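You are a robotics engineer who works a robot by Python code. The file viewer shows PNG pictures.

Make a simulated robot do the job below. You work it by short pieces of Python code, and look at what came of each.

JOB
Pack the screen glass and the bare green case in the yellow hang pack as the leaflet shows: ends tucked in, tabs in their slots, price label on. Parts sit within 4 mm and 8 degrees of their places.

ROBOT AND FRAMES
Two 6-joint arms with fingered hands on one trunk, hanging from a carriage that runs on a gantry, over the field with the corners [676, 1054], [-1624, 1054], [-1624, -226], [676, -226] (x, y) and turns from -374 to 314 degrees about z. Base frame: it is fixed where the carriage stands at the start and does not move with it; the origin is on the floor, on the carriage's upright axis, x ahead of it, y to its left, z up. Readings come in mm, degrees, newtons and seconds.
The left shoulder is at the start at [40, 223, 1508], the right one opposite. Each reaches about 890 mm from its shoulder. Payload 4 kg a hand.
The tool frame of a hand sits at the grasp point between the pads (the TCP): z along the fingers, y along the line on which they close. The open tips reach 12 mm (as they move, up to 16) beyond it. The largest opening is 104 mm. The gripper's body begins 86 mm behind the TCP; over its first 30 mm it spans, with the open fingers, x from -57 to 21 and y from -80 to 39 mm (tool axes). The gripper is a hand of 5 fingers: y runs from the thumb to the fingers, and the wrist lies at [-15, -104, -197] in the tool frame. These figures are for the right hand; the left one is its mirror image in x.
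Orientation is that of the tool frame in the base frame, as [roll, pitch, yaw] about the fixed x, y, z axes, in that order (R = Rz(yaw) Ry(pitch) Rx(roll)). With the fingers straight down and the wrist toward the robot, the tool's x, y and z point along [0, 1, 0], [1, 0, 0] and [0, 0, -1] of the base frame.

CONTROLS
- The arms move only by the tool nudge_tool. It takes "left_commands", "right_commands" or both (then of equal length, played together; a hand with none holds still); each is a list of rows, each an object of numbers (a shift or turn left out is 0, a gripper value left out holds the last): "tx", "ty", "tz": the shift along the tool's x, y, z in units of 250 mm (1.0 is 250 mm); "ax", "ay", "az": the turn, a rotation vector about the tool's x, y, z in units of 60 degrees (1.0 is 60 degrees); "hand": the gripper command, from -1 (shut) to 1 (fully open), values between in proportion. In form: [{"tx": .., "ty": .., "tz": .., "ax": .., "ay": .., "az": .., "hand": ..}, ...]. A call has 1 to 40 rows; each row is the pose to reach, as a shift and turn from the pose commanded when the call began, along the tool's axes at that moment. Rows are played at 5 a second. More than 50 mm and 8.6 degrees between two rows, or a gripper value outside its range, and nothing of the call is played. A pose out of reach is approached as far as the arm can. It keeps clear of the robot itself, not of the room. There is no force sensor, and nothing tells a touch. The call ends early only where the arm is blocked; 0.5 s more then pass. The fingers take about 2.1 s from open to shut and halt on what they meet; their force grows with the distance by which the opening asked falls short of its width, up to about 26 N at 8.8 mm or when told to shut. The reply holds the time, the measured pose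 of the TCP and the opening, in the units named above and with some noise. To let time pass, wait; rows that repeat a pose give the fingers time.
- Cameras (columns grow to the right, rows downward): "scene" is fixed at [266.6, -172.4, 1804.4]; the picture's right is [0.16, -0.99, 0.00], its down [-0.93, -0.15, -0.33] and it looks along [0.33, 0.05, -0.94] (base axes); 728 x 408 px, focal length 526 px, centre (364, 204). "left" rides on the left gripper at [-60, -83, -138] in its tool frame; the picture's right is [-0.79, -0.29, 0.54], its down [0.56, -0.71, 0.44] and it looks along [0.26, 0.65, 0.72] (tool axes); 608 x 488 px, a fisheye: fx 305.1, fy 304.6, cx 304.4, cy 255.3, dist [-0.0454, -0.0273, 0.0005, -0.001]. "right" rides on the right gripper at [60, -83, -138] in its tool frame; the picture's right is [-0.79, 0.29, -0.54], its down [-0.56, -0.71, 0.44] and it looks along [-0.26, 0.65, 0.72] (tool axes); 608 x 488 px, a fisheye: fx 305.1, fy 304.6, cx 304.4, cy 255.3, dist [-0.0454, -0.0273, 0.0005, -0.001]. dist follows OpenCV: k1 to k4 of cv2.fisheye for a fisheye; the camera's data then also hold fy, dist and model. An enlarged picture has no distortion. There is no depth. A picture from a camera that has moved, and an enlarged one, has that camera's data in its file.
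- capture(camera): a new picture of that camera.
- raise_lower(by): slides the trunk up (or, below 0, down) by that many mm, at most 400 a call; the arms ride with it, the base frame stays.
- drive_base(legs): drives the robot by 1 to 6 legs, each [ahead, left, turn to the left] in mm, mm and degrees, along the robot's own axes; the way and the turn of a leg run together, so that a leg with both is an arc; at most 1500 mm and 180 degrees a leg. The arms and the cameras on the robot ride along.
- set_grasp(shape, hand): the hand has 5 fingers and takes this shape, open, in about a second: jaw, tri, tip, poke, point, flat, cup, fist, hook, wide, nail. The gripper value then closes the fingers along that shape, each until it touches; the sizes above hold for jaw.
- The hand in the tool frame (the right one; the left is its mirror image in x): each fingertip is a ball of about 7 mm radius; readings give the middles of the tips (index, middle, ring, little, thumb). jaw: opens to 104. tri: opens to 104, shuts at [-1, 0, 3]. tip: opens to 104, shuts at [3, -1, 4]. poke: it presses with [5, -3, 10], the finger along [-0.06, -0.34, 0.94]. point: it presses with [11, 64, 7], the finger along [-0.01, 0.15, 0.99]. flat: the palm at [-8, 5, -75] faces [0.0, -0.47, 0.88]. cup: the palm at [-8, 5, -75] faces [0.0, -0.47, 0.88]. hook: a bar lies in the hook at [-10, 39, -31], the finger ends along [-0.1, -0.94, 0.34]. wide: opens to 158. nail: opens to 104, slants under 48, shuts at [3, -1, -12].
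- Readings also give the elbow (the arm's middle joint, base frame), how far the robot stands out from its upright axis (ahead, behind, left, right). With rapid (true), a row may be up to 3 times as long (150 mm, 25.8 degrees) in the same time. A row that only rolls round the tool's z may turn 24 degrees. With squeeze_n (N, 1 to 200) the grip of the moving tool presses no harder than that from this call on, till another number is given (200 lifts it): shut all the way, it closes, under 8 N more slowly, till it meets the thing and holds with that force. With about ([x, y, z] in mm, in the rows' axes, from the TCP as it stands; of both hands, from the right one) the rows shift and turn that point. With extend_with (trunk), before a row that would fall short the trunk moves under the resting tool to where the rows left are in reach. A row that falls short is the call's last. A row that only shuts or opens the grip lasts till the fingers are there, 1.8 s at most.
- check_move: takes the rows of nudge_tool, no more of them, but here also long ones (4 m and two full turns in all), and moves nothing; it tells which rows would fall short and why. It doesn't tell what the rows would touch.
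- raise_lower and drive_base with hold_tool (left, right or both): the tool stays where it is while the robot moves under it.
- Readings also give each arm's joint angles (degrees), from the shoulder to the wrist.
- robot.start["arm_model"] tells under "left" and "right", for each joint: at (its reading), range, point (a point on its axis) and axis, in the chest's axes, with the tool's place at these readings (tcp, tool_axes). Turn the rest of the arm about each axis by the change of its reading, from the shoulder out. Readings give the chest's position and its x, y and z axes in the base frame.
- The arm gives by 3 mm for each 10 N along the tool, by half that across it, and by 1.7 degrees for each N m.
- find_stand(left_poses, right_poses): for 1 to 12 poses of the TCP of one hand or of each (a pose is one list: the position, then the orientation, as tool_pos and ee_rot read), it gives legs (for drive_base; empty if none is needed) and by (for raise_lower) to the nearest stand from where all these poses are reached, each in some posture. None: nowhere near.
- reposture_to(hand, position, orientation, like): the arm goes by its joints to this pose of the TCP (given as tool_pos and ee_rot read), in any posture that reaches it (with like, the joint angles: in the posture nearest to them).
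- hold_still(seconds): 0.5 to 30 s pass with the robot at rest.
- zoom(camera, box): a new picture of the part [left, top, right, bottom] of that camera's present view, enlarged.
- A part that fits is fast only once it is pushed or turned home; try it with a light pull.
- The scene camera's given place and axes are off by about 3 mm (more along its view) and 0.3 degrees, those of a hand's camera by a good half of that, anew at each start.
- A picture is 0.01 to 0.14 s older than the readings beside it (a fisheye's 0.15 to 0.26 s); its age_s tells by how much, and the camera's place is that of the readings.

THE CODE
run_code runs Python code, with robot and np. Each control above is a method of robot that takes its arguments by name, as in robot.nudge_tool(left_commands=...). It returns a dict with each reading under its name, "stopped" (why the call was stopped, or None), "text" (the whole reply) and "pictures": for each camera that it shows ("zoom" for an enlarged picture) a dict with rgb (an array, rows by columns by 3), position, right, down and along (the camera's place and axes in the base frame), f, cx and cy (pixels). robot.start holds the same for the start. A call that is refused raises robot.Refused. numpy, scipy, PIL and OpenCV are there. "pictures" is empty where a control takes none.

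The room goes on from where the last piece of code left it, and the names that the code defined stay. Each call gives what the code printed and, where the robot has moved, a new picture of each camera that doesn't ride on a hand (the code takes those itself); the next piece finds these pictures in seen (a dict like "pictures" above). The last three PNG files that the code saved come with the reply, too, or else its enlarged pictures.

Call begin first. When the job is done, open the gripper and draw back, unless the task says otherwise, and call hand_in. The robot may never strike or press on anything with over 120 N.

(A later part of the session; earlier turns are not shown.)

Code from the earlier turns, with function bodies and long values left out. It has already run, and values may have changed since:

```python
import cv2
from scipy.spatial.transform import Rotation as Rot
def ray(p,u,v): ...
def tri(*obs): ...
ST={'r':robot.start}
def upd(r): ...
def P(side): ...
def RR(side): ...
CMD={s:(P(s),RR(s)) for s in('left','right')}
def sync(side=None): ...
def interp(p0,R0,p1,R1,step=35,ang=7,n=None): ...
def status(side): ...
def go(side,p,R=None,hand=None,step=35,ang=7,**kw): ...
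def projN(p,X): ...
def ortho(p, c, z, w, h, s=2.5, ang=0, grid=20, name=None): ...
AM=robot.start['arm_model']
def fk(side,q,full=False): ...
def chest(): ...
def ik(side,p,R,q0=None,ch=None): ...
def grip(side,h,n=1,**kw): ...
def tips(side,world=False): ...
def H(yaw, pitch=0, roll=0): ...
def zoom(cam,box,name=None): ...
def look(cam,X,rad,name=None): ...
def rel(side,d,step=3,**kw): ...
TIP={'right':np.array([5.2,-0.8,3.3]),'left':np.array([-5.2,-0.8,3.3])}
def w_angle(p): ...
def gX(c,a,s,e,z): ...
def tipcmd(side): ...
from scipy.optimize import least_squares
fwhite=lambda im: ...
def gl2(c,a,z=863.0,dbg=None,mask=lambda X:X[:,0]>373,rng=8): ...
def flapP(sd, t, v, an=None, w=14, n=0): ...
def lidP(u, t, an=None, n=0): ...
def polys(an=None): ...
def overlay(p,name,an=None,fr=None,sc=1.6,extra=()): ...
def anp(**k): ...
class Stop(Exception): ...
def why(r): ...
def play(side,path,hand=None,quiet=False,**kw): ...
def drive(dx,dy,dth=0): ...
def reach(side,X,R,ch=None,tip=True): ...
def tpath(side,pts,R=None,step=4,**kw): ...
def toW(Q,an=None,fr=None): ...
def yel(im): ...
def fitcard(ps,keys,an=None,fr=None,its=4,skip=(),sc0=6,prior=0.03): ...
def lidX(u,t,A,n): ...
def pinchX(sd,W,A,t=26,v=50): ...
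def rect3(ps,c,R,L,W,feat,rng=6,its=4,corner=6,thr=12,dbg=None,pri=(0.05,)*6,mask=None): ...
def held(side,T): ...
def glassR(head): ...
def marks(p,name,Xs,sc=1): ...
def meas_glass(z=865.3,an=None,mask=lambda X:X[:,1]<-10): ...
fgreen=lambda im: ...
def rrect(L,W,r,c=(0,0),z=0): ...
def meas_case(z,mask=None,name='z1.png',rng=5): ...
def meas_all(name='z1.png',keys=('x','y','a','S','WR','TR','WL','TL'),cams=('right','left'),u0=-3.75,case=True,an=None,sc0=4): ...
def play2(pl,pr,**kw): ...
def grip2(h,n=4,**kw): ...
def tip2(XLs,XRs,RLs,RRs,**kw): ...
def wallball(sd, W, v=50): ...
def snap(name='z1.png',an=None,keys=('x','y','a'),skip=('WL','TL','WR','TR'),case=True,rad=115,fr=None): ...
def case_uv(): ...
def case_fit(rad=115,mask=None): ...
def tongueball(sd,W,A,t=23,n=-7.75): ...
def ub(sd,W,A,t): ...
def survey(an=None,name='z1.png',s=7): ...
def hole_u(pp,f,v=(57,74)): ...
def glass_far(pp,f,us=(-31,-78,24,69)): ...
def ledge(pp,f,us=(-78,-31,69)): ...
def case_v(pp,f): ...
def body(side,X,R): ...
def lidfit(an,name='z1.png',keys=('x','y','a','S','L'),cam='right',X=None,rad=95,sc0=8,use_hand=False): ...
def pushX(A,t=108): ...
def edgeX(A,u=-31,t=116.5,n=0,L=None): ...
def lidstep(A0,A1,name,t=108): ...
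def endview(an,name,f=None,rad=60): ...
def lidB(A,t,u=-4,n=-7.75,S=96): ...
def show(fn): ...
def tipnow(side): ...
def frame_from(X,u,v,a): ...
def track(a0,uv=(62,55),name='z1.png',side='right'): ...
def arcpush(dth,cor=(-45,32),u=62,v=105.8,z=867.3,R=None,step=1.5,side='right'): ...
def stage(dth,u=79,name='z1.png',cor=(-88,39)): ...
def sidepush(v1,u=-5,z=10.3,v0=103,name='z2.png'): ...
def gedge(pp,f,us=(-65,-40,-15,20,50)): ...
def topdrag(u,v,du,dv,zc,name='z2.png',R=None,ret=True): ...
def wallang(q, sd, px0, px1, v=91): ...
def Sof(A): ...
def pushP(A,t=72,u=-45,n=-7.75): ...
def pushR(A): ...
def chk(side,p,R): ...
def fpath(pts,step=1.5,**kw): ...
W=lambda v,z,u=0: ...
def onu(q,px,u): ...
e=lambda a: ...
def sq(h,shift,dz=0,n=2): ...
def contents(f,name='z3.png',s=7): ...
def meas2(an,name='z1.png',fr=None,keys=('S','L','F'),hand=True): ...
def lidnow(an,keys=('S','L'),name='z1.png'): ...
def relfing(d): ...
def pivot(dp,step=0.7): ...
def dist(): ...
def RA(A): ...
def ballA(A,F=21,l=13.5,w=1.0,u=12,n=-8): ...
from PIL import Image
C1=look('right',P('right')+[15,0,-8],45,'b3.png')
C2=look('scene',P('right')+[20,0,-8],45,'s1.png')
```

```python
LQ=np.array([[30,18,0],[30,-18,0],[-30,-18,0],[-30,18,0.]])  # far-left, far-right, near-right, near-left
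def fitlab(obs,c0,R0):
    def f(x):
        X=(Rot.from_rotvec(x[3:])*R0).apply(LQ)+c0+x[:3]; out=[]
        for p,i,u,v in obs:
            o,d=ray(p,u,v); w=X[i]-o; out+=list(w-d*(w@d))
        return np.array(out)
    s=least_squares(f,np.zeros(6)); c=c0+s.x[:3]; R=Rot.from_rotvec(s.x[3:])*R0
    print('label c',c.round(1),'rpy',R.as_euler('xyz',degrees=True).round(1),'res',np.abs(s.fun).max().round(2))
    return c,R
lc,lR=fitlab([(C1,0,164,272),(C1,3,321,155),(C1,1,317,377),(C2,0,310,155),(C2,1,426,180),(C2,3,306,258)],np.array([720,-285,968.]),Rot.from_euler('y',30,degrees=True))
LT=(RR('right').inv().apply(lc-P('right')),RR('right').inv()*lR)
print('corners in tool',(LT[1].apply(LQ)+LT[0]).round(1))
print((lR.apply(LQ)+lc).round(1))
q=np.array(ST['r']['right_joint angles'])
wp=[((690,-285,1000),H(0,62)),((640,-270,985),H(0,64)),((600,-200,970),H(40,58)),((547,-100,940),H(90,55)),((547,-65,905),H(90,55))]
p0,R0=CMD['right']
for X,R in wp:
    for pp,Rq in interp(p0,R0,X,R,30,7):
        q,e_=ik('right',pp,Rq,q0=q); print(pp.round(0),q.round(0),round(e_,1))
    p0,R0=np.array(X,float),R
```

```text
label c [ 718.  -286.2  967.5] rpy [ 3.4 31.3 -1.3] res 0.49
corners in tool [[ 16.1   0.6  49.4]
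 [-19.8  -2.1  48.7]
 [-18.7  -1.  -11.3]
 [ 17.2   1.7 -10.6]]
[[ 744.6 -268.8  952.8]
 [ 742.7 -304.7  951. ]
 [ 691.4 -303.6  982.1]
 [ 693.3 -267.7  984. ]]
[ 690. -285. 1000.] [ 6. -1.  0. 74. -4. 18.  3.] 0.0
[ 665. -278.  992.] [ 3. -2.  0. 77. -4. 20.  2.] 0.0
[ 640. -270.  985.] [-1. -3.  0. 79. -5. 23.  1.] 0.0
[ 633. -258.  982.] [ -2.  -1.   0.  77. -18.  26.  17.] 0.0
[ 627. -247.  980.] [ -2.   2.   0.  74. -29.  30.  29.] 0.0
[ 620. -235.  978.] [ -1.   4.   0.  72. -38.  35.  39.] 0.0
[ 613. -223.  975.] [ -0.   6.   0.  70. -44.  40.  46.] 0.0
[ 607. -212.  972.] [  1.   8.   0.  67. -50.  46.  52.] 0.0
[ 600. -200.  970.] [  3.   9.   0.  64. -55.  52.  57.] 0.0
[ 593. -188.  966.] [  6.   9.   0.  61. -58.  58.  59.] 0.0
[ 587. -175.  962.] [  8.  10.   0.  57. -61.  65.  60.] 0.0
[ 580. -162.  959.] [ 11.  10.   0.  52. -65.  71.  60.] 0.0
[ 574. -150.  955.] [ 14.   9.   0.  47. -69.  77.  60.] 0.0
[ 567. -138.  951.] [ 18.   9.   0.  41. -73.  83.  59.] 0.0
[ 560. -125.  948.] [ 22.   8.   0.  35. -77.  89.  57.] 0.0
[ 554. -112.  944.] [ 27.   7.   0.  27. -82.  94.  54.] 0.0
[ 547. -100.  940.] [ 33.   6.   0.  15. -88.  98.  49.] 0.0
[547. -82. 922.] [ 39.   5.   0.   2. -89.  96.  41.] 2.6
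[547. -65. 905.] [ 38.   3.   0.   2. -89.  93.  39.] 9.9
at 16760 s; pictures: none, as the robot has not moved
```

```python
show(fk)
print(np.array(AM['right']['point']).round(0), np.array(AM['right']['axis']).round(2), AM['right']['at'])
def jpts(side,q,ch=None):
    c,Rc=ch if ch is not None else chest()
    pts=np.array(AM[side]['point'],float); ax=np.array(AM[side]['axis'],float); at=np.array(AM[side]['at'],float)
    out=[]
    for j in range(7):
        X=pts[j].copy()
        for i in range(j-1,-1,-1):
            X=pts[i]+Rot.from_rotvec(ax[i]*np.radians(q[i]-at[i])).apply(X-pts[i])
        out.append(c+Rc.apply(X))
    return np.array(out)
c,Rc=chest(); print(c)
print(jpts('right',ST['r']['right_joint angles']).round(0)[3:])
for ch in ((c+[0,0,-60],Rc),(c+[-30,-60,-60],Rc)):
  for q0 in ([27,5,0,51,96,-95,-102],[20,5,0,40,-80,90,60]):
    q,e_=ik('right',(547,-60,905),H(90,55),q0=q0,ch=ch); print(q.round(0),round(e_,1),jpts('right',q,ch).round(0)[3:].tolist())
```

```text
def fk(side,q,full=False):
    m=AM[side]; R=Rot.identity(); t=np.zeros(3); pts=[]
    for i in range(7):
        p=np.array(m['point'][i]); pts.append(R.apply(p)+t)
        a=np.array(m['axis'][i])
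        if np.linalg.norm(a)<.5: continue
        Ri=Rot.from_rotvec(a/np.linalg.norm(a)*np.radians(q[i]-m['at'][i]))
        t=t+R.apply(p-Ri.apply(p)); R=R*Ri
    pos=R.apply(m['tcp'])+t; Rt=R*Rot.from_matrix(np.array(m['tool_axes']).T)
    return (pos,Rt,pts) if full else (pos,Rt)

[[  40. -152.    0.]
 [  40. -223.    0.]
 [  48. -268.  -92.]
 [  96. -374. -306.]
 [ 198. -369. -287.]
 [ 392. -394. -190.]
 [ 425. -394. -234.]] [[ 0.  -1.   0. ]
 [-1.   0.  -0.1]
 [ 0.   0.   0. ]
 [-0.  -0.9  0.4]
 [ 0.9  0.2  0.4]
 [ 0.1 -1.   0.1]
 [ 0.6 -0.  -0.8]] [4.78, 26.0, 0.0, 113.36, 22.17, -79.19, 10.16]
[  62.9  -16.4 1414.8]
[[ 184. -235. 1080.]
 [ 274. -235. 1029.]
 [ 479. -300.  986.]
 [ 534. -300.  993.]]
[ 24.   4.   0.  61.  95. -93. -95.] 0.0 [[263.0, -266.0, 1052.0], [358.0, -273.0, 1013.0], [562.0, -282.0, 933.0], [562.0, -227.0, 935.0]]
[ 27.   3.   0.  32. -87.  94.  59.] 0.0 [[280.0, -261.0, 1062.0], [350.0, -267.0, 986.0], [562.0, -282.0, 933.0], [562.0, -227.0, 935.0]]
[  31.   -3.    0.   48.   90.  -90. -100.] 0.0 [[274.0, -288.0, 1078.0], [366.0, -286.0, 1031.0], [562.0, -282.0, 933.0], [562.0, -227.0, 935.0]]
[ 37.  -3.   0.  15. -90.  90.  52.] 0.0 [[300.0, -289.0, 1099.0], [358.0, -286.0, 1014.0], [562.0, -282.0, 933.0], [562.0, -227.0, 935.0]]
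at 16760 s; pictures: none, as the robot has not moved
```

```python
go('right',(660,-285,1010),H(0,62),step=10,quiet=True); status('right')
Xt=np.array([630,-285,1040.]); Rt=H(0,30)
q,e_=ik('right',Xt,Rt,q0=[0,0,0,110,0,-30,0]); print(q.round(1),e_)
q0=np.array(ST['r']['right_joint angles']); c,Rc=chest()
pth=[]
for s in np.linspace(0,1,6):
    a,b=fk('right',q0+(q-q0)*s); print((c+Rc.apply(a)).round(0),(Rc*b).as_euler('xyz',degrees=True).round(0))
r=upd(robot.reposture_to(hand='right',position=Xt.tolist(),orientation=Rt.as_euler('xyz',degrees=True).tolist(),like=q.tolist())); sync(); status('right')
upd(robot.hold_still(seconds=0.5))
def labnow(): return P('right')+RR('right').apply(LT[0]),RR('right')*LT[1]
def drawlab(p,name,c=None,R=None,extra=()):
    if c is None: c,R=labnow()
    im=p['rgb'].copy()
    for Q,col in [(R.apply(LQ)+c,(255,0,255))]+[(Q,(0,255,255)) for Q in extra]:
        for m in projN(p,np.array(Q)): cv2.circle(im,(int(round(m[0])),int(round(m[1]))),4,col,1,cv2.LINE_AA)
    Image.fromarray(im).save(name)
C1=look('right',labnow()[0],45); drawlab(C1,'b3.png')
print(tips('right').round(1))
```

```text
right pos [ 659.2 -285.4 1009.8] rot [118.1   0.2  89.9] w 0.1 err [-0.8 -0.4 -0.2] J [ 0.7 -1.3  0.  83.  -5.  15.2  3.6] t 16761.9
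[  2.7  -2.1   0.  109.5   0.3 -45.2  -2.6] 1.6385442020619947e-12
[ 659. -286. 1010.] [118.   0.  90.]
[ 664. -289. 1015.] [124.   0.  89.]
[ 664. -291. 1020.] [131.   0.  89.]
[ 658. -291. 1026.] [137.   0.  89.]
[ 647. -288. 1033.] [144.   0.  89.]
[ 630. -285. 1040.] [150.   0.  90.]
right pos [ 630.1 -285.  1039.9] rot [150.1   0.2  90.1] w 0.1 err [0. 0. 0.] J [  2.8  -2.    0.  109.3   0.3 -45.1  -2.7] t 16763.6
[[  6.2   4.2   3.6]
 [ -9.4   5.3   3.6]
 [-26.4  -5.5 -63.7]
 [-43.2  -7.8 -69.9]
 [ -0.2  -7.5   2.9]]
at 16764 s; pictures: scene, b3.png
```

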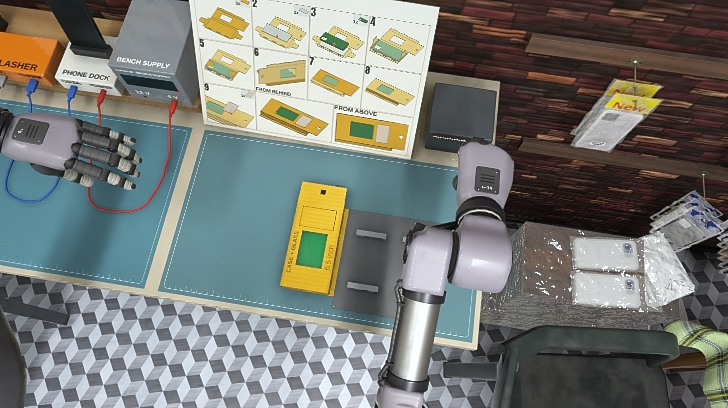

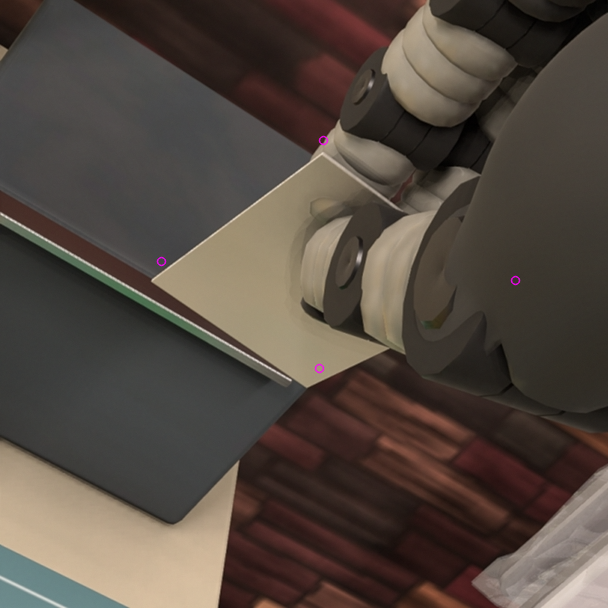

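```python
upd(robot.raise_lower(by=-50)); sync()
p0,R0=CMD['right']
path=interp(p0,R0,(600,-200,990),H(55,35),20,4)+interp((600,-200,990),H(55,35),(547,-80,960),H(90,52),20,4)
q=None; mx=0
for pp,Rq in path:
    q,e_=ik('right',pp,Rq,q0=q); mx=max(mx,e_)
print(q.round(0),mx)
assert mx<0.5
play('right',path)
grip('left',1,3,squeeze_n=200)
upd(robot.set_grasp(shape='poke',hand='left'))
grip('left',-1,4); print(tips('left').round(1)); status('left')
upd(robot.hold_still(seconds=0.5))
C1=look('right',labnow()[0],45); drawlab(C1,'b3.png')
C2=look('scene',labnow()[0],45); drawlab(C2,'s1.png')
print(reach('left',(547,-24,886),H(-90,42)),body('left',(547,-24,886),H(-90,42)))
```

```text
[ 21.   6.   0.  76.  95. -93. -84.] 1.1381163982401826e-11
right pos [549.4 -79.2 959.8] rot [127.9   0.2 179.9] w 0.1 err [ 2.4  0.8 -0.2] J [ 20.7   6.3   0.   75.7  95.4 -92.7 -83.8] t 16770.6
[[ -4.6 -13.7  -3.1]
 [ 10.6  -3.9 -47.2]
 [ 25.9  -7.3 -54.6]
 [ 41.7 -10.6 -62.9]
 [-13.7  30.3 -63.8]]
left pos [ 503.5  254.4 1012.9] rot [152.4   0.2   0.1] w 0.0 err [ 0.5 -0.6  0.8] J [ 12.   40.8   0.   98.4 106.1 -91.8 -70.3] t 16776.2
([21, -3, 0, 69, 77, -88, -89], 0.0) {'cam': [492.0, 132.0, 935.0], 'thumbbase': [532.0, 76.0, 915.0], 'thumb': [546.0, 23.0, 901.0], 'wrist': [567.0, 187.0, 965.0], 'little': [609.0, 3.0, 946.0], 'knuck': [562.0, -18.0, 938.0]}
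at 16777 s; pictures: scene, b3.png, s1.png
```

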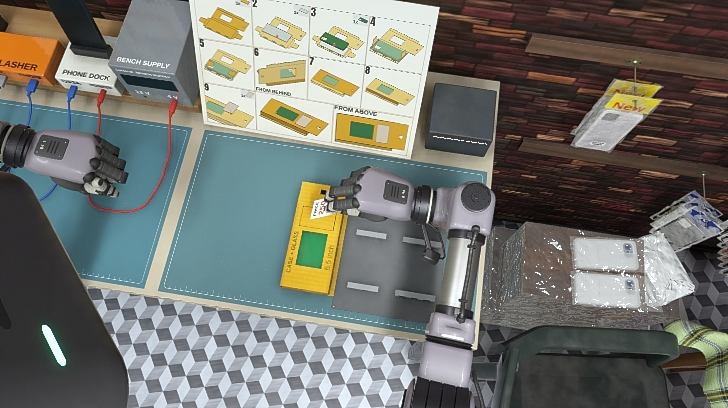

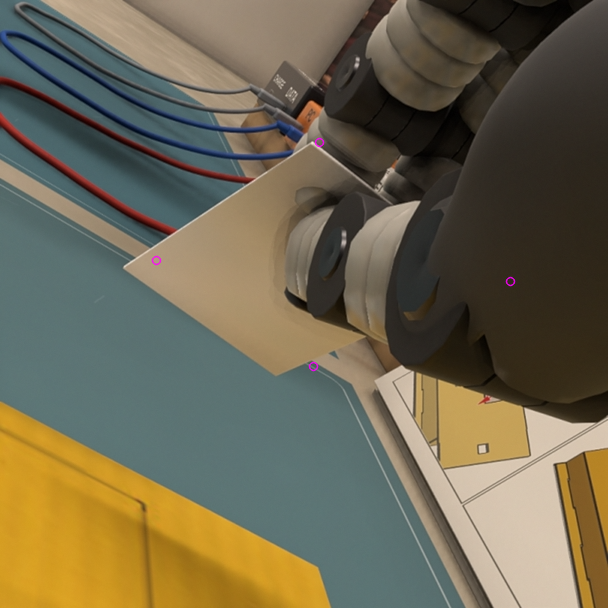

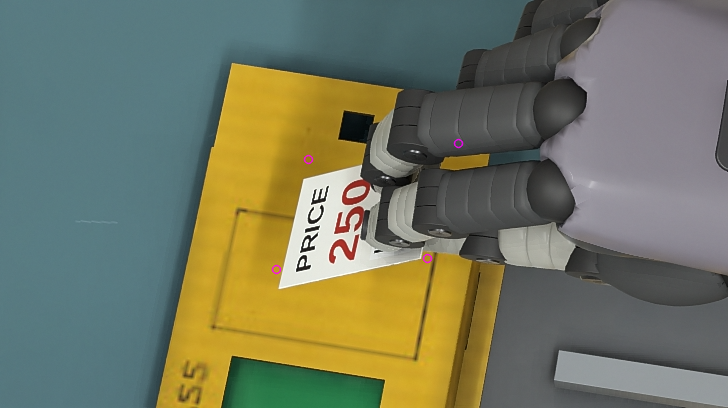

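```python
lc,lR=fitlab([(C1,0,123,267),(C1,3,314,143),(C1,1,276,376),(C2,0,279,289),(C2,1,303,179),(C2,3,420,261)],*labnow())
LT=(RR('right').inv().apply(lc-P('right')),RR('right').inv()*lR)
print('corners in tool',(LT[1].apply(LQ)+LT[0]).round(1).tolist())
upd(robot.set_grasp(shape='jaw',hand='left')); print(tips('left').round(0).tolist(),ST['r']['t'])
upd(robot.set_grasp(shape='poke',hand='left')); print(tips('left').round(0).tolist(),ST['r']['t'])
C1=look('right',labnow()[0],45); drawlab(C1,'b3.png')
print(tips('right').round(1).tolist())
```

```text
label c [548.1 -63.2 945. ] rpy [ 6.1 43.  93.7] res 0.41
corners in tool [[20.8, -3.2, 50.9], [-15.1, -5.6, 52.5], [-18.2, -0.2, -7.1], [17.6, 2.3, -8.8]]
[[-6.0, 6.0, 5.0], [10.0, 56.0, 5.0], [31.0, 54.0, 1.0], [53.0, 48.0, -15.0], [-19.0, 46.0, -30.0]] 16777.6
[[-6.0, 5.0, 5.0], [10.0, -3.0, -45.0], [26.0, -7.0, -52.0], [43.0, -9.0, -55.0], [-10.0, 1.0, -38.0]] 16779.2
[[6.2, 6.5, 3.4], [-9.5, 3.6, 3.8], [-26.4, -5.5, -63.7], [-43.2, -7.8, -69.9], [0.6, -7.4, 2.5]]
at 16779 s; pictures: scene, b3.png
```

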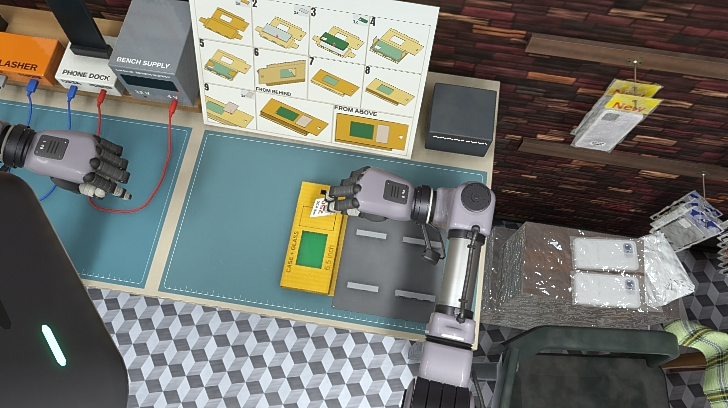

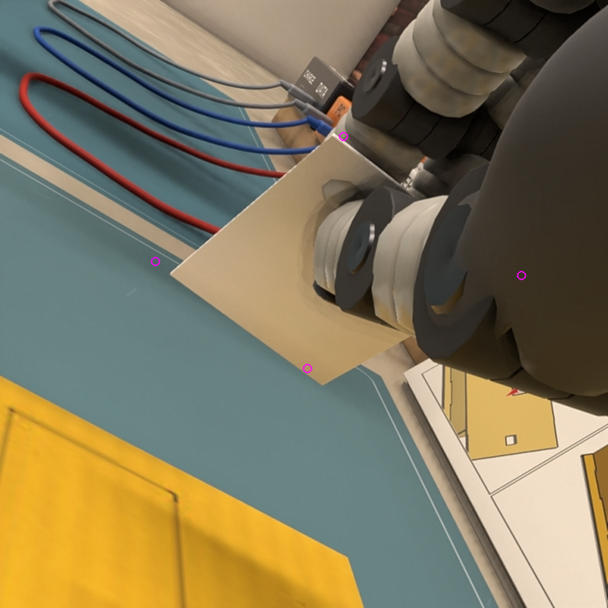

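```python
RL_=H(-90,42); RR_=H(90,52)
TIP['left']=tips('left')[0].copy()
pl=interp(*CMD['left'],np.array([547,15,915.])-RL_.apply(TIP['left']),RL_,n=9)
pr=interp(*CMD['right'],(547.2,-56.2,918.5),RR_,n=9)
play2(pl,pr)
upd(robot.hold_still(seconds=0.5)); status('left'); status('right'); print(tips('left').round(1).tolist()); print(tips('right').round(1).tolist())
FQ=np.array([[527.8,-16.5,878.4],[566.6,-16.5,878.4],[566.6,-79.7,878.4],[527.8,-79.7,878.4]])
C1=look('right',(547,-38,890),45); drawlab(C1,'b3.png',extra=[FQ])
C2=look('scene',(547,-38,890),45); drawlab(C2,'s1.png',extra=[FQ])
C3=look('left',(547,-38,890),45); drawlab(C3,'l1.png',extra=[FQ])
```

```text
left pos [550.6  21.  916.3] rot [138.    0.   -0.1] w 0.0 err [-2.3 -1.3  0.7] J [ 19.2   2.9   0.   77.   81.7 -90.8 -83.8] t 16782.0
right pos [547.2 -54.  917.6] rot [127.8   0.2 179.8] w 0.0 err [ 0.   2.2 -0.9] J [ 22.4   2.9   0.   65.7  91.7 -92.1 -92.1] t 16782.0
[[-5.4, 0.1, 2.5], [10.2, -4.2, -47.4], [25.7, -6.8, -55.5], [42.1, -10.1, -60.7], [-6.7, -2.8, -40.5]]
[[5.7, 5.5, 4.5], [-9.5, 3.6, 3.8], [-26.4, -5.5, -63.7], [-43.2, -7.8, -69.9], [0.6, -7.4, 2.5]]
at 16782 s; pictures: scene, b3.png, s1.png, l1.png
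```

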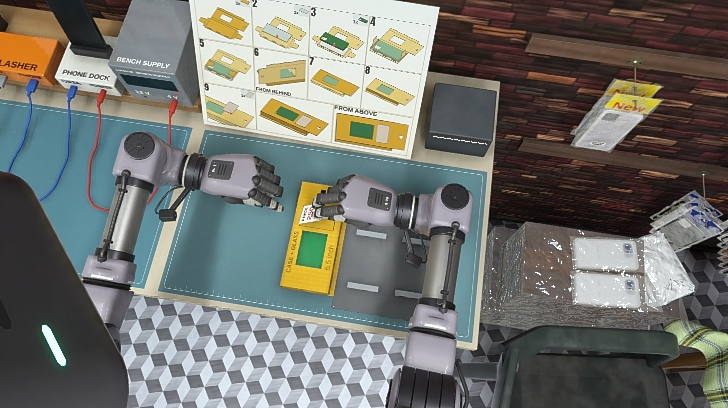

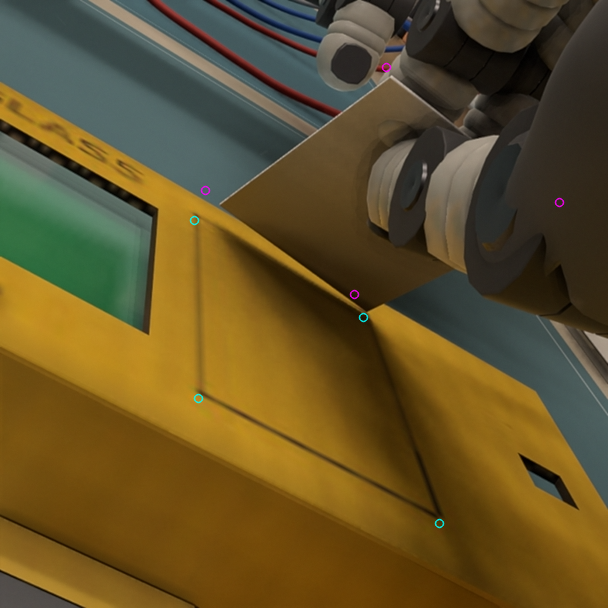

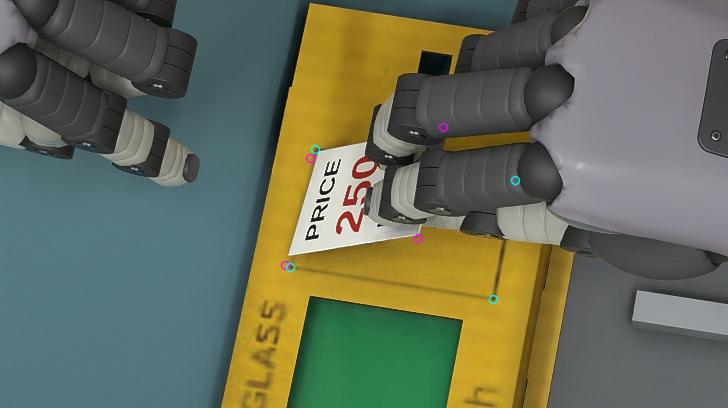

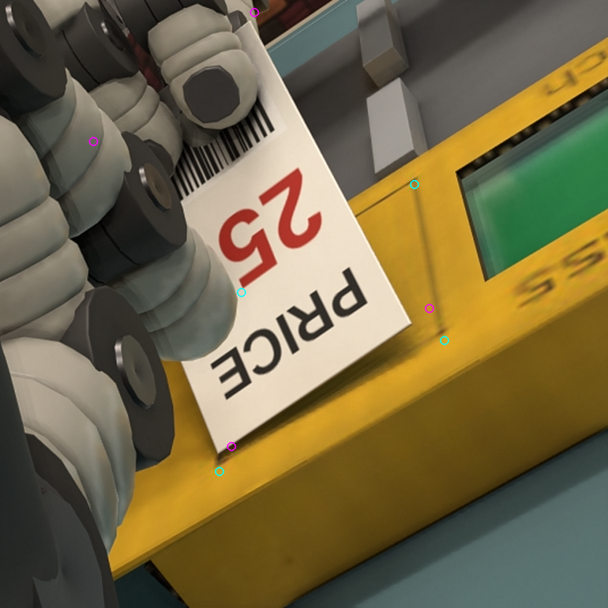

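```python
lc,lR=fitlab([(C1,0,219,205),(C1,3,392,77),(C1,1,368,313),(C2,0,289,255),(C2,1,316,150),(C2,3,419,236),(C3,0,411,324),(C3,1,219,454),(C3,3,251,24)],*labnow())
LT=(RR('right').inv().apply(lc-P('right')),RR('right').inv()*lR)
print('corners in tool',(LT[1].apply(LQ)+LT[0]).round(1).tolist()); print((lR.apply(LQ)+lc).round(1))
print(tri((C1,196,215),(C3,441,333),(C2,291,267)))
print(tri((C1,200,392),(C3,412,181),(C2,494,298)))
print(tips('right',True).round(1))
```

```text
label c [548.4 -38.6 901.9] rpy [ 5.8 43.1 91. ] res 0.62
corners in tool [[17.4, -4.1, 51.5], [-18.5, -7.4, 51.8], [-19.6, -1.8, -7.9], [16.3, 1.4, -8.3]]
[[530.1 -15.8 882.7]
 [566.  -17.6 880.1]
 [566.7 -61.4 921.1]
 [530.9 -59.6 923.7]]
(array([527.6, -16.8, 879.3]), [0.1, 0.1, 0.1])
(array([527.8, -79.9, 879.1]), [0.2, 0.1, 0.2])
[[ 541.5  -47.1  919.2]
 [ 556.7  -48.8  918.1]
 [ 573.3 -107.8  952.4]
 [ 590.1 -114.2  954.4]
 [ 546.6  -56.6  910.2]]
at 16782 s; pictures: none, as the robot has not moved
```

```python
TIP['left']=np.array([-5.2,0,2.6]); ZL=879.2; FQ[:,2]=ZL
pr=[]
for th in (43,38,33,28,24,21):
    pr.append((np.array([546.4,-18.5-48.6*np.cos(np.radians(th))-1.74-1.0,ZL+0.2+48.6*np.sin(np.radians(th))+3.1]),RR_))
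pl=interp(*CMD['left'],np.array([547.2,-19,900.])-RL_.apply(TIP['left']),RL_,n=len(pr))
play2(pl,pr)
upd(robot.hold_still(seconds=0.5)); status('left'); status('right'); print(tips('left',True)[0].round(1)); print(tips('right',True).round(1).tolist())
def three():
    global C1,C2,C3
    C1=look('right',(547,-45,885),42); C2=look('scene',(547,-45,885),42); C3=look('left',(547,-45,885),42)
    T=np.array([[529.2,-18.3,ZL+.5],[565.2,-18.3,ZL+.5],[565.2,-78.3,ZL+.5],[529.2,-78.3,ZL+.5]])
    for p,n in ((C1,'b3.png'),(C2,'s1.png'),(C3,'l1.png')):
        im=p['rgb'].copy()
        for m in projN(p,T): cv2.circle(im,(int(round(m[0])),int(round(m[1]))),4,(0,255,255),1,cv2.LINE_AA)
        Image.fromarray(im).save(n)
three()
```

```text
left pos [551.9 -16.7 903.1] rot [138.    0.   -0.1] w 0.0 err [-0.5  0.6  1.2] J [ 19.8  -2.    0.   73.9  77.  -89.1 -86.1] t 16784.1
right pos [546.9 -66.5 899.6] rot [127.9   0.2 179.8] w 0.0 err [ 0.5  0.1 -0.3] J [ 24.    3.9   0.   59.7  92.4 -92.8 -96.5] t 16784.1
[546.5 -18.4 901.3]
[[541.2, -59.6, 901.2], [556.4, -61.3, 900.1], [573.0, -120.2, 934.5], [589.8, -126.6, 936.5], [546.4, -69.4, 891.3]]
at 16784 s; pictures: scene, b3.png, s1.png, l1.png
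```

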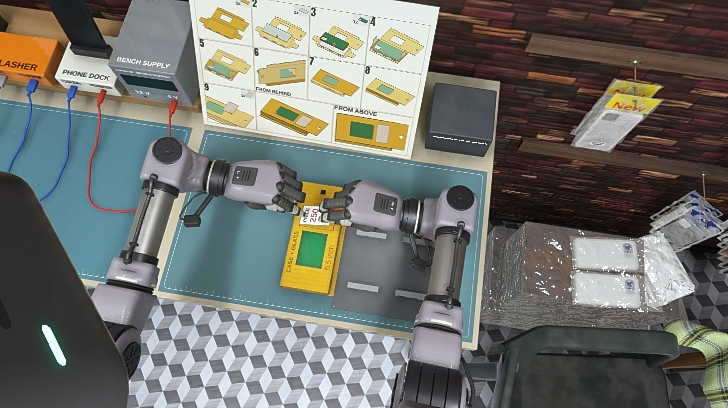

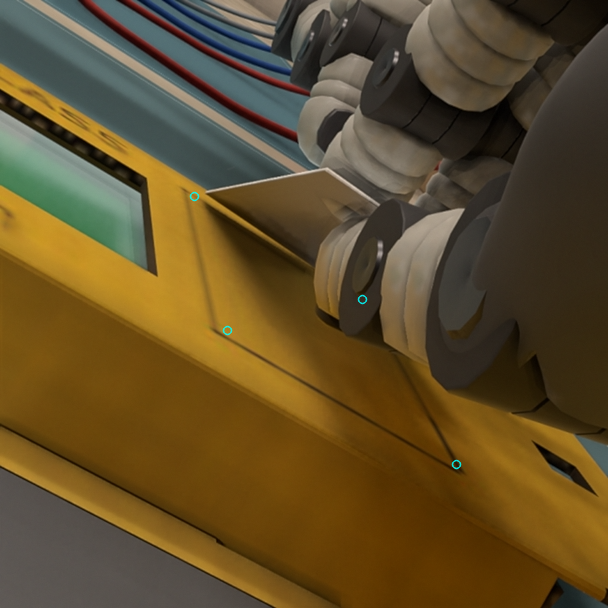

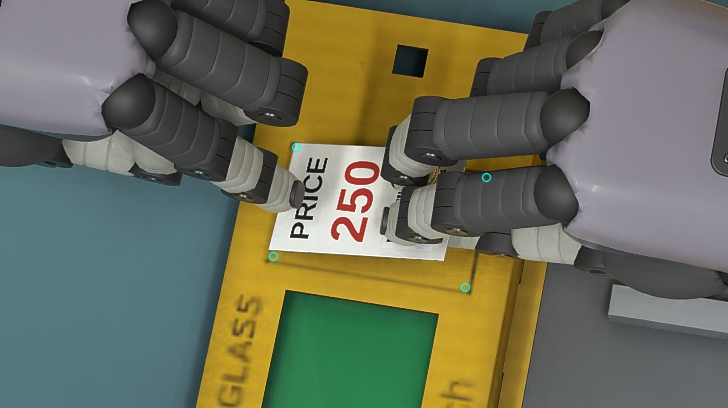

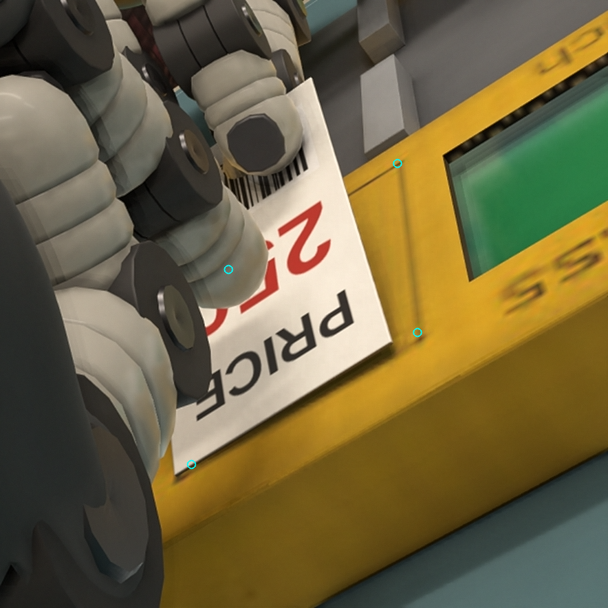

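```python
lc,lR=fitlab([(C1,0,205,192),(C1,3,327,170),(C2,0,270,249),(C2,1,296,142),(C2,3,443,261),(C3,0,392,343),(C3,1,175,474),(C3,3,312,78)],np.array([547,-46,890.]),Rot.from_euler('xyz',[0,21,90],degrees=True))
print((lR.apply(LQ)+lc).round(1))
print(tri((C1,186,190),(C3,421,340),(C2,267,261)))
print(tri((C1,213,327),(C3,401,161),(C2,470,293)))
LT=(RR('right').inv().apply(lc-P('right')),RR('right').inv()*lR)
print('corners in tool',(LT[1].apply(LQ)+LT[0]).round(1).tolist())
```

```text
label c [548.8 -45.3 890.7] rpy [ 2.  20.6 88.8] res 0.93
[[531.4 -16.6 880.7]
 [567.3 -17.8 879.6]
 [566.2 -73.9 900.7]
 [530.2 -72.7 901.8]]
(array([528.1, -16.6, 879.3]), [0.3, 0.8, 0.6])
(array([527.8, -79.7, 879.3]), [0.7, 0.9, 0.5])
corners in tool [[15.8, 15.8, 50.9], [-20.2, 14.1, 50.9], [-19.3, -3.7, -6.4], [16.6, -2.1, -6.4]]
at 16784 s; pictures: none, as the robot has not moved
```

```python
pts=[(548,-22.5,896),(548,-24.3,892),(548,-24.3,889.5),(548,-24.3,887.8),(548,-24.3,887.2)]
pl=[(np.array(X)-RL_.apply(TIP['left']),RL_) for X in pts]
pr=[(CMD['right'][0]+[-1.3,-0.6,0],RR_)]*len(pl)
play2(pl,pr)
upd(robot.hold_still(seconds=0.5)); status('left'); status('right'); print(tips('left',True)[0].round(1),tips('left')[0]); print(tips('right',True).round(1).tolist())
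three()
```

```text
left pos [552.3 -22.4 890.7] rot [137.9   0.   -0.2] w 0.0 err [-0.9  0.2  1.6] J [ 20.8  -2.6   0.   69.8  76.7 -88.2 -89. ] t 16785.7
right pos [545.8 -65.9 900.2] rot [127.9   0.2 179.8] w 0.0 err [0.7 1.3 0.3] J [ 23.8   3.9   0.   60.   92.4 -92.8 -96.4] t 16785.7
[547.7 -25.  889. ] [-4.6  0.8  3. ]
[[540.1, -59.0, 901.8], [555.3, -60.7, 900.7], [571.9, -119.6, 935.1], [588.7, -126.0, 937.1], [545.3, -68.8, 891.9]]
at 16786 s; pictures: scene, b3.png, s1.png, l1.png
```

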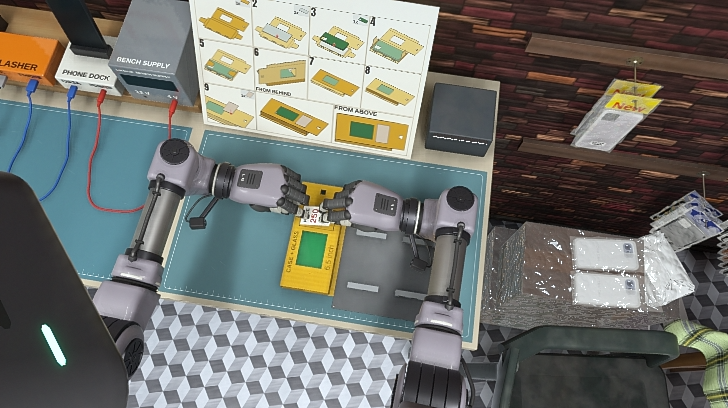

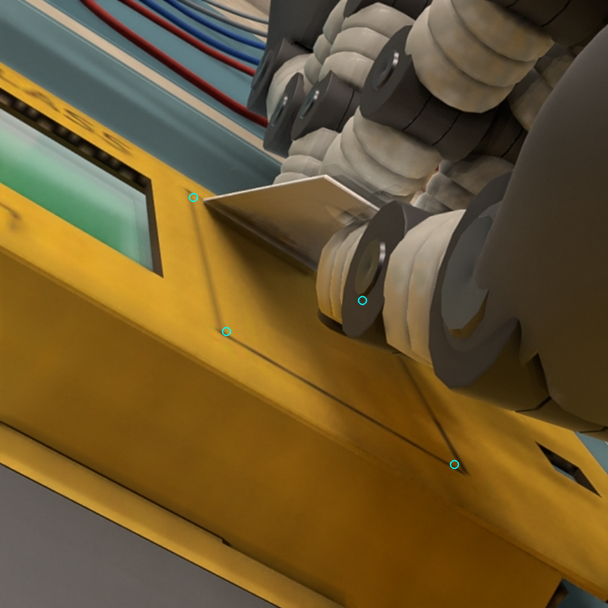

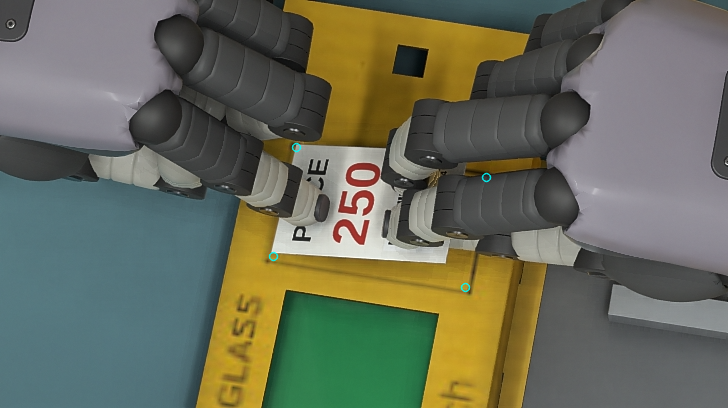

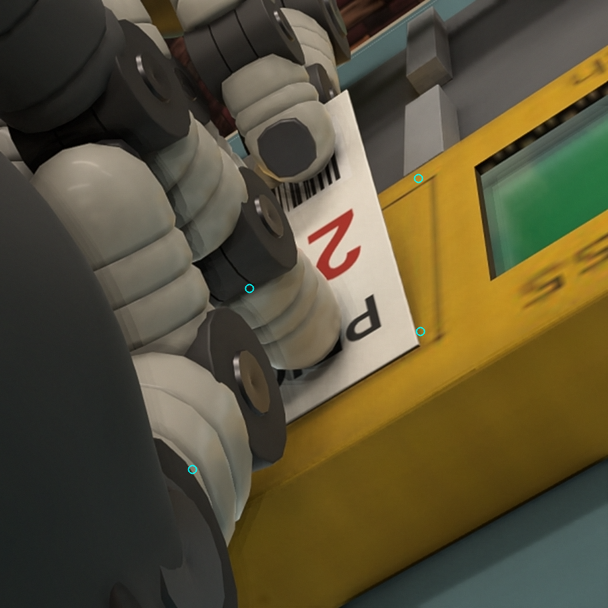

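```python
pr0=CMD['right'][0].copy()
pr=[(pr0+[0,0,dz],RR_,-0.82) for dz in (1,2,2,2)]
pl=[(np.array([548,-24.3,z])-RL_.apply(TIP['left']),RL_) for z in (886.8,886.3,886.0,886.0)]
play2(pl,pr)
upd(robot.hold_still(seconds=0.5)); status('left'); status('right'); print(tips('left',True)[0].round(1),tips('left')[0]); print(tips('right',True).round(1).tolist())
three()
```

```text
left pos [552.4 -22.2 890.3] rot [138.    0.   -0.2] w 0.0 err [-0.8  0.4  2.4] J [ 20.8  -2.6   0.   69.7  76.6 -88.2 -89. ] t 16788.3
right pos [547.9 -65.9 902.2] rot [127.9   0.2 179.7] w 10.5 err [2.8 1.3 0.3] J [ 23.7   3.9   0.   60.6  92.4 -92.8 -95.9] t 16788.3
[547.2 -23.9 887.9] [-5.2 -0.3  2.9]
[[540.8, -54.3, 909.2], [558.3, -56.4, 908.6], [573.9, -113.5, 931.2], [589.7, -121.4, 932.9], [548.2, -72.0, 891.0]]
at 16788 s; pictures: scene, b3.png, s1.png, l1.png
```

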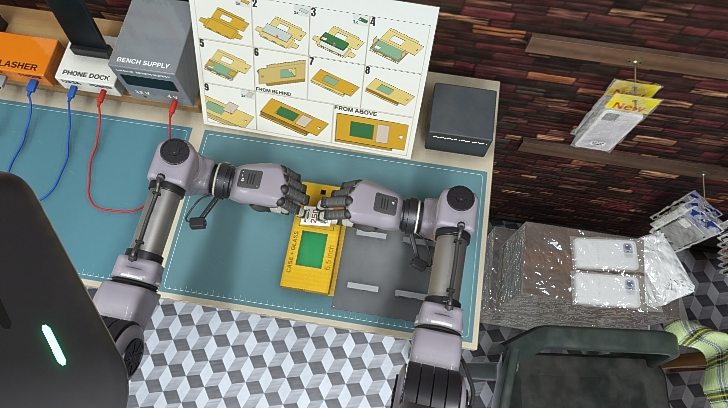

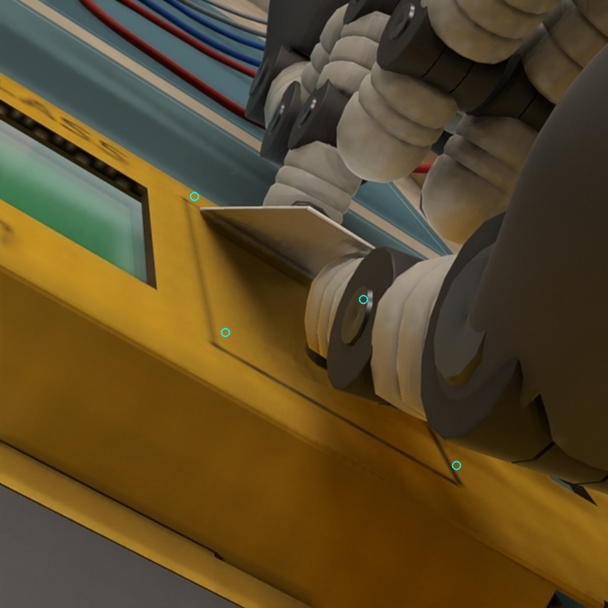

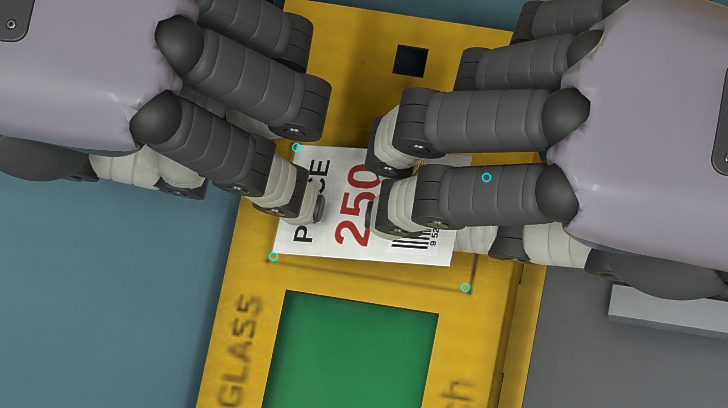

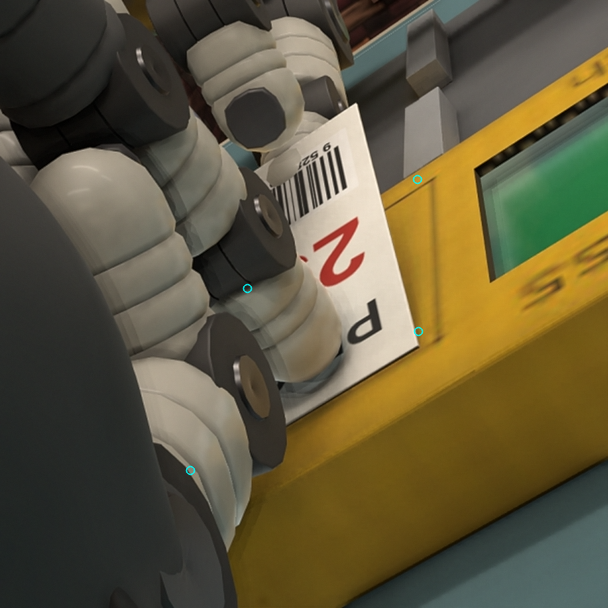

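```python
pr0=CMD['right'][0].copy()
ys=[1.5,3,4.5,6,7.5,9,11,13,16,19,22]
zs=[885.7,885.4,885.1,884.8,884.5,884.3,884.2,884.2,884.2,884.2,884.2]
pr=[(pr0+[0,-y,-min(y,6)/3],RR_) for y in ys]
pl=[(np.array([548,-24.3,z])-RL_.apply(TIP['left']),RL_) for z in zs]
play2(pl,pr)
upd(robot.hold_still(seconds=0.5)); status('left'); status('right'); print(tips('left',True)[0].round(1),tips('left')[0]); print(tips('right',True).round(1).tolist())
three()
```

```text
left pos [551.5 -22.6 888.3] rot [137.9   0.   -0.1] w 0.0 err [-1.7 -0.   2.2] J [ 20.9  -2.6   0.   69.5  76.6 -88.1 -89.2] t 16791.5
right pos [545.2 -87.8 898.3] rot [127.9   0.2 179.7] w 10.4 err [ 0.1  1.4 -1.6] J [ 24.3   6.2   0.   58.9  94.3 -94.1 -96.9] t 16791.5
[546.8 -17.  883.1] [-4.7 -7.6  0.1]
[[538.1, -76.2, 905.3], [555.6, -78.3, 904.7], [571.2, -135.4, 927.3], [587.0, -143.3, 929.0], [545.5, -93.9, 887.1]]
at 16792 s; pictures: scene, b3.png, s1.png, l1.png
```

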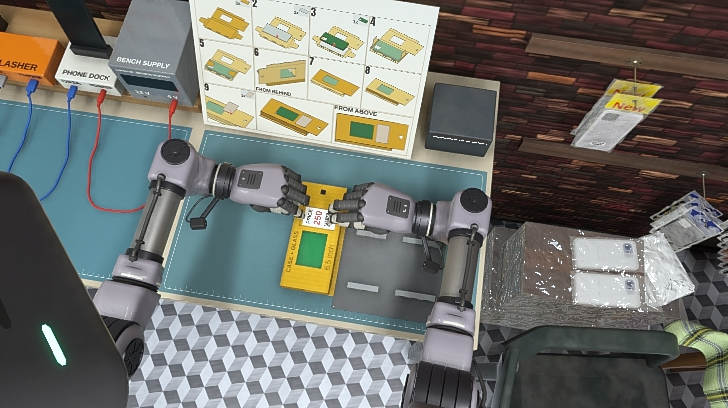

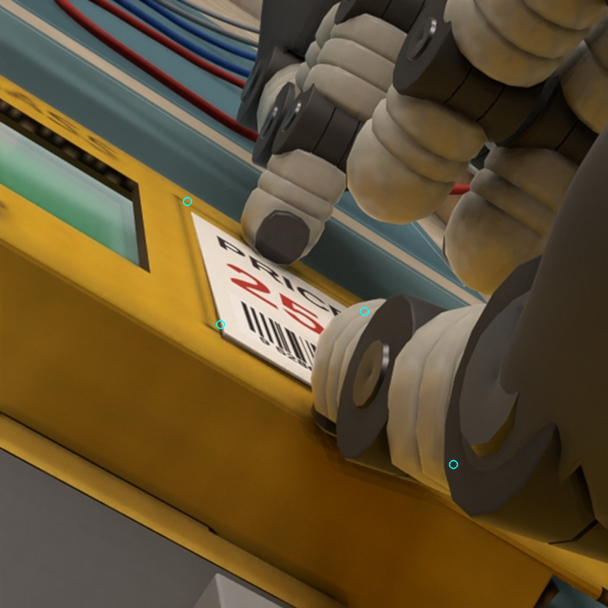

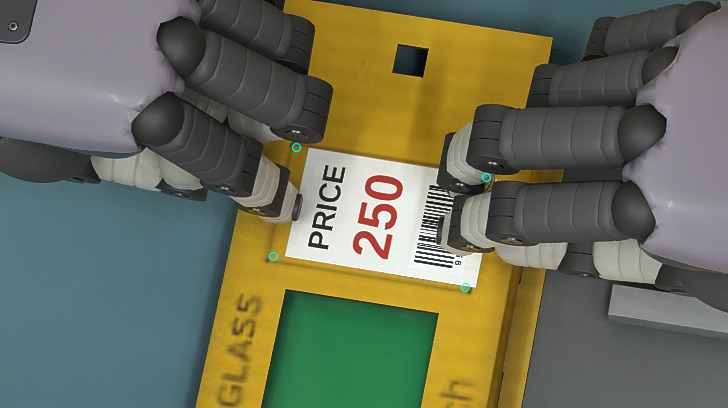

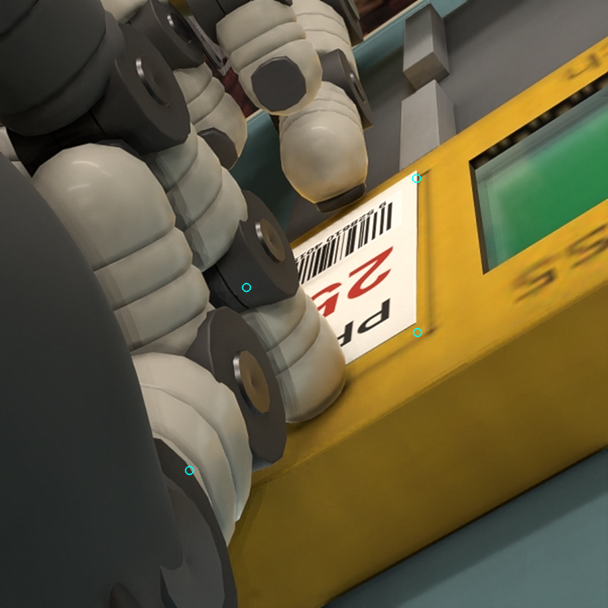

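```python
pl=[(CMD['left'][0]+[0,dy,dz],RL_) for dy,dz in ((0,2),(1,5),(2,9),(6,16),(14,26))]
pr=[(CMD['right'][0]+[0,-dy,dz],RR_) for dy,dz in ((1,2),(3,5),(6,9),(12,14),(20,20))]
play2(pl,pr)
upd(robot.hold_still(seconds=1.0)); status('left'); status('right'); print(tips('left')[0])
three()
ortho(C2,(547.2,-48.3),879.5,90,60,s=10,grid=10,name='s1.png');
```

```text
left pos [551.   -8.1 913.8] rot [138.    0.   -0.2] w 0.0 err [-2.2  0.5  1.7] J [ 19.4  -0.8   0.   76.2  78.2 -89.8 -84.3] t 16794.0
right pos [ 546.5 -107.8  920.2] rot [127.9   0.2 179.8] w 10.4 err [1.4 1.4 0.3] J [ 22.9   8.9   0.   64.4  97.1 -94.8 -92.6] t 16794.0
[-4.7 -0.1  3.4]
at 16794 s; pictures: scene, b3.png, l1.png, s1.png
```

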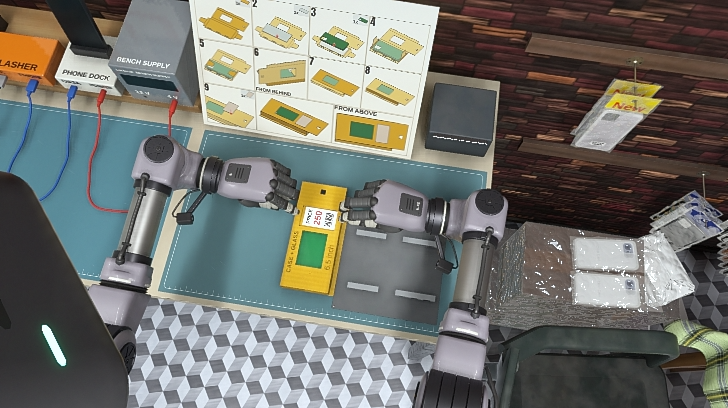

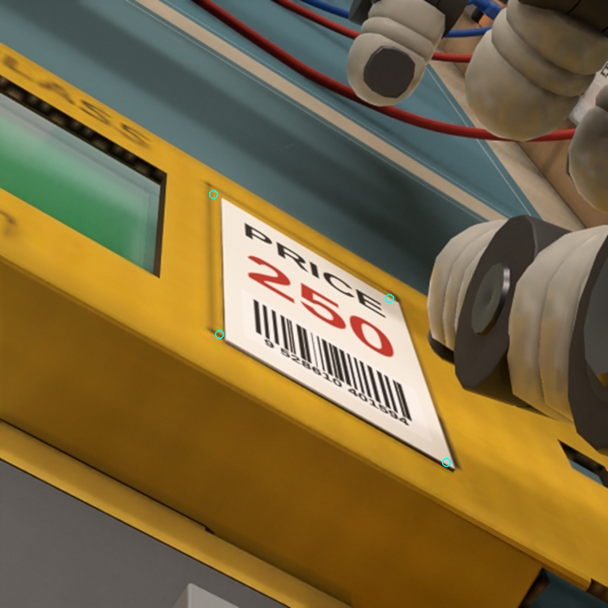

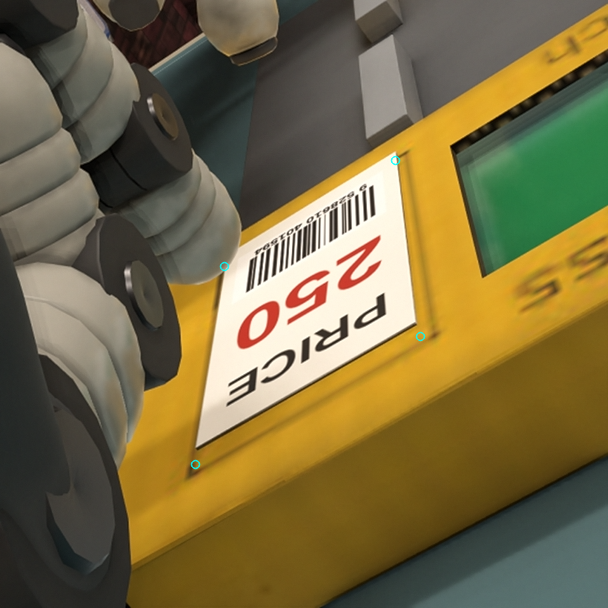

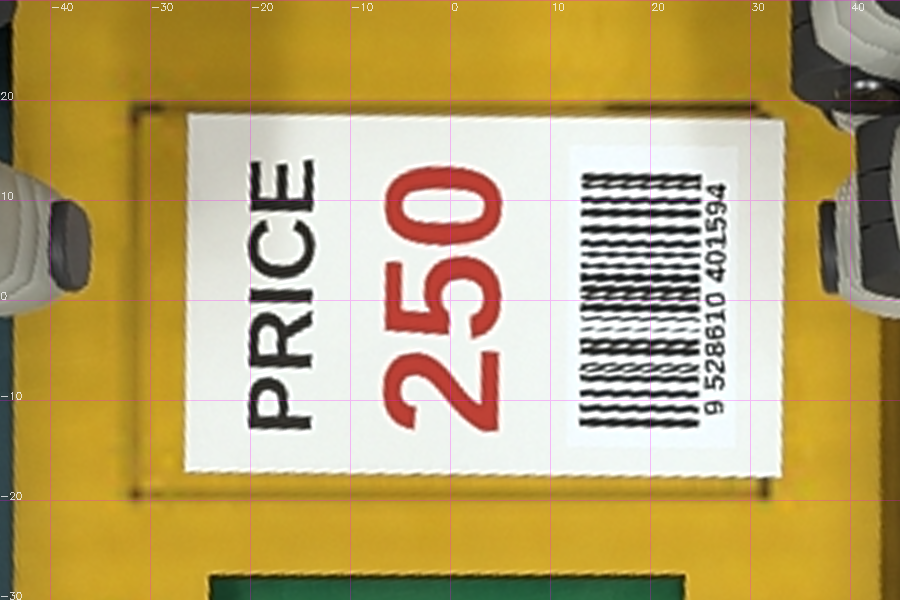

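```python
def labmeas(name='s1.png',c=(547.2,-48.3)):
    p=look('scene',(c[0],c[1],880),42); ortho(p,c,879.5,100,60,s=9,grid=10,name=name); return p
go('right',(540,-165,910),H(90,52),step=12,quiet=True)
RL_=H(-90,36)
print(reach('left',(547,-88,886),RL_),body('left',(547,-88,886),RL_))
```

```text
([21, -12, 0, 71, 61, -86, -86], 0.0) {'cam': [492.0, 62.0, 951.0], 'thumbbase': [532.0, 9.0, 925.0], 'thumb': [546.0, -43.0, 906.0], 'wrist': [567.0, 113.0, 986.0], 'little': [609.0, -67.0, 948.0], 'knuck': [562.0, -87.0, 938.0]}
at 16795 s; pictures: scene
```

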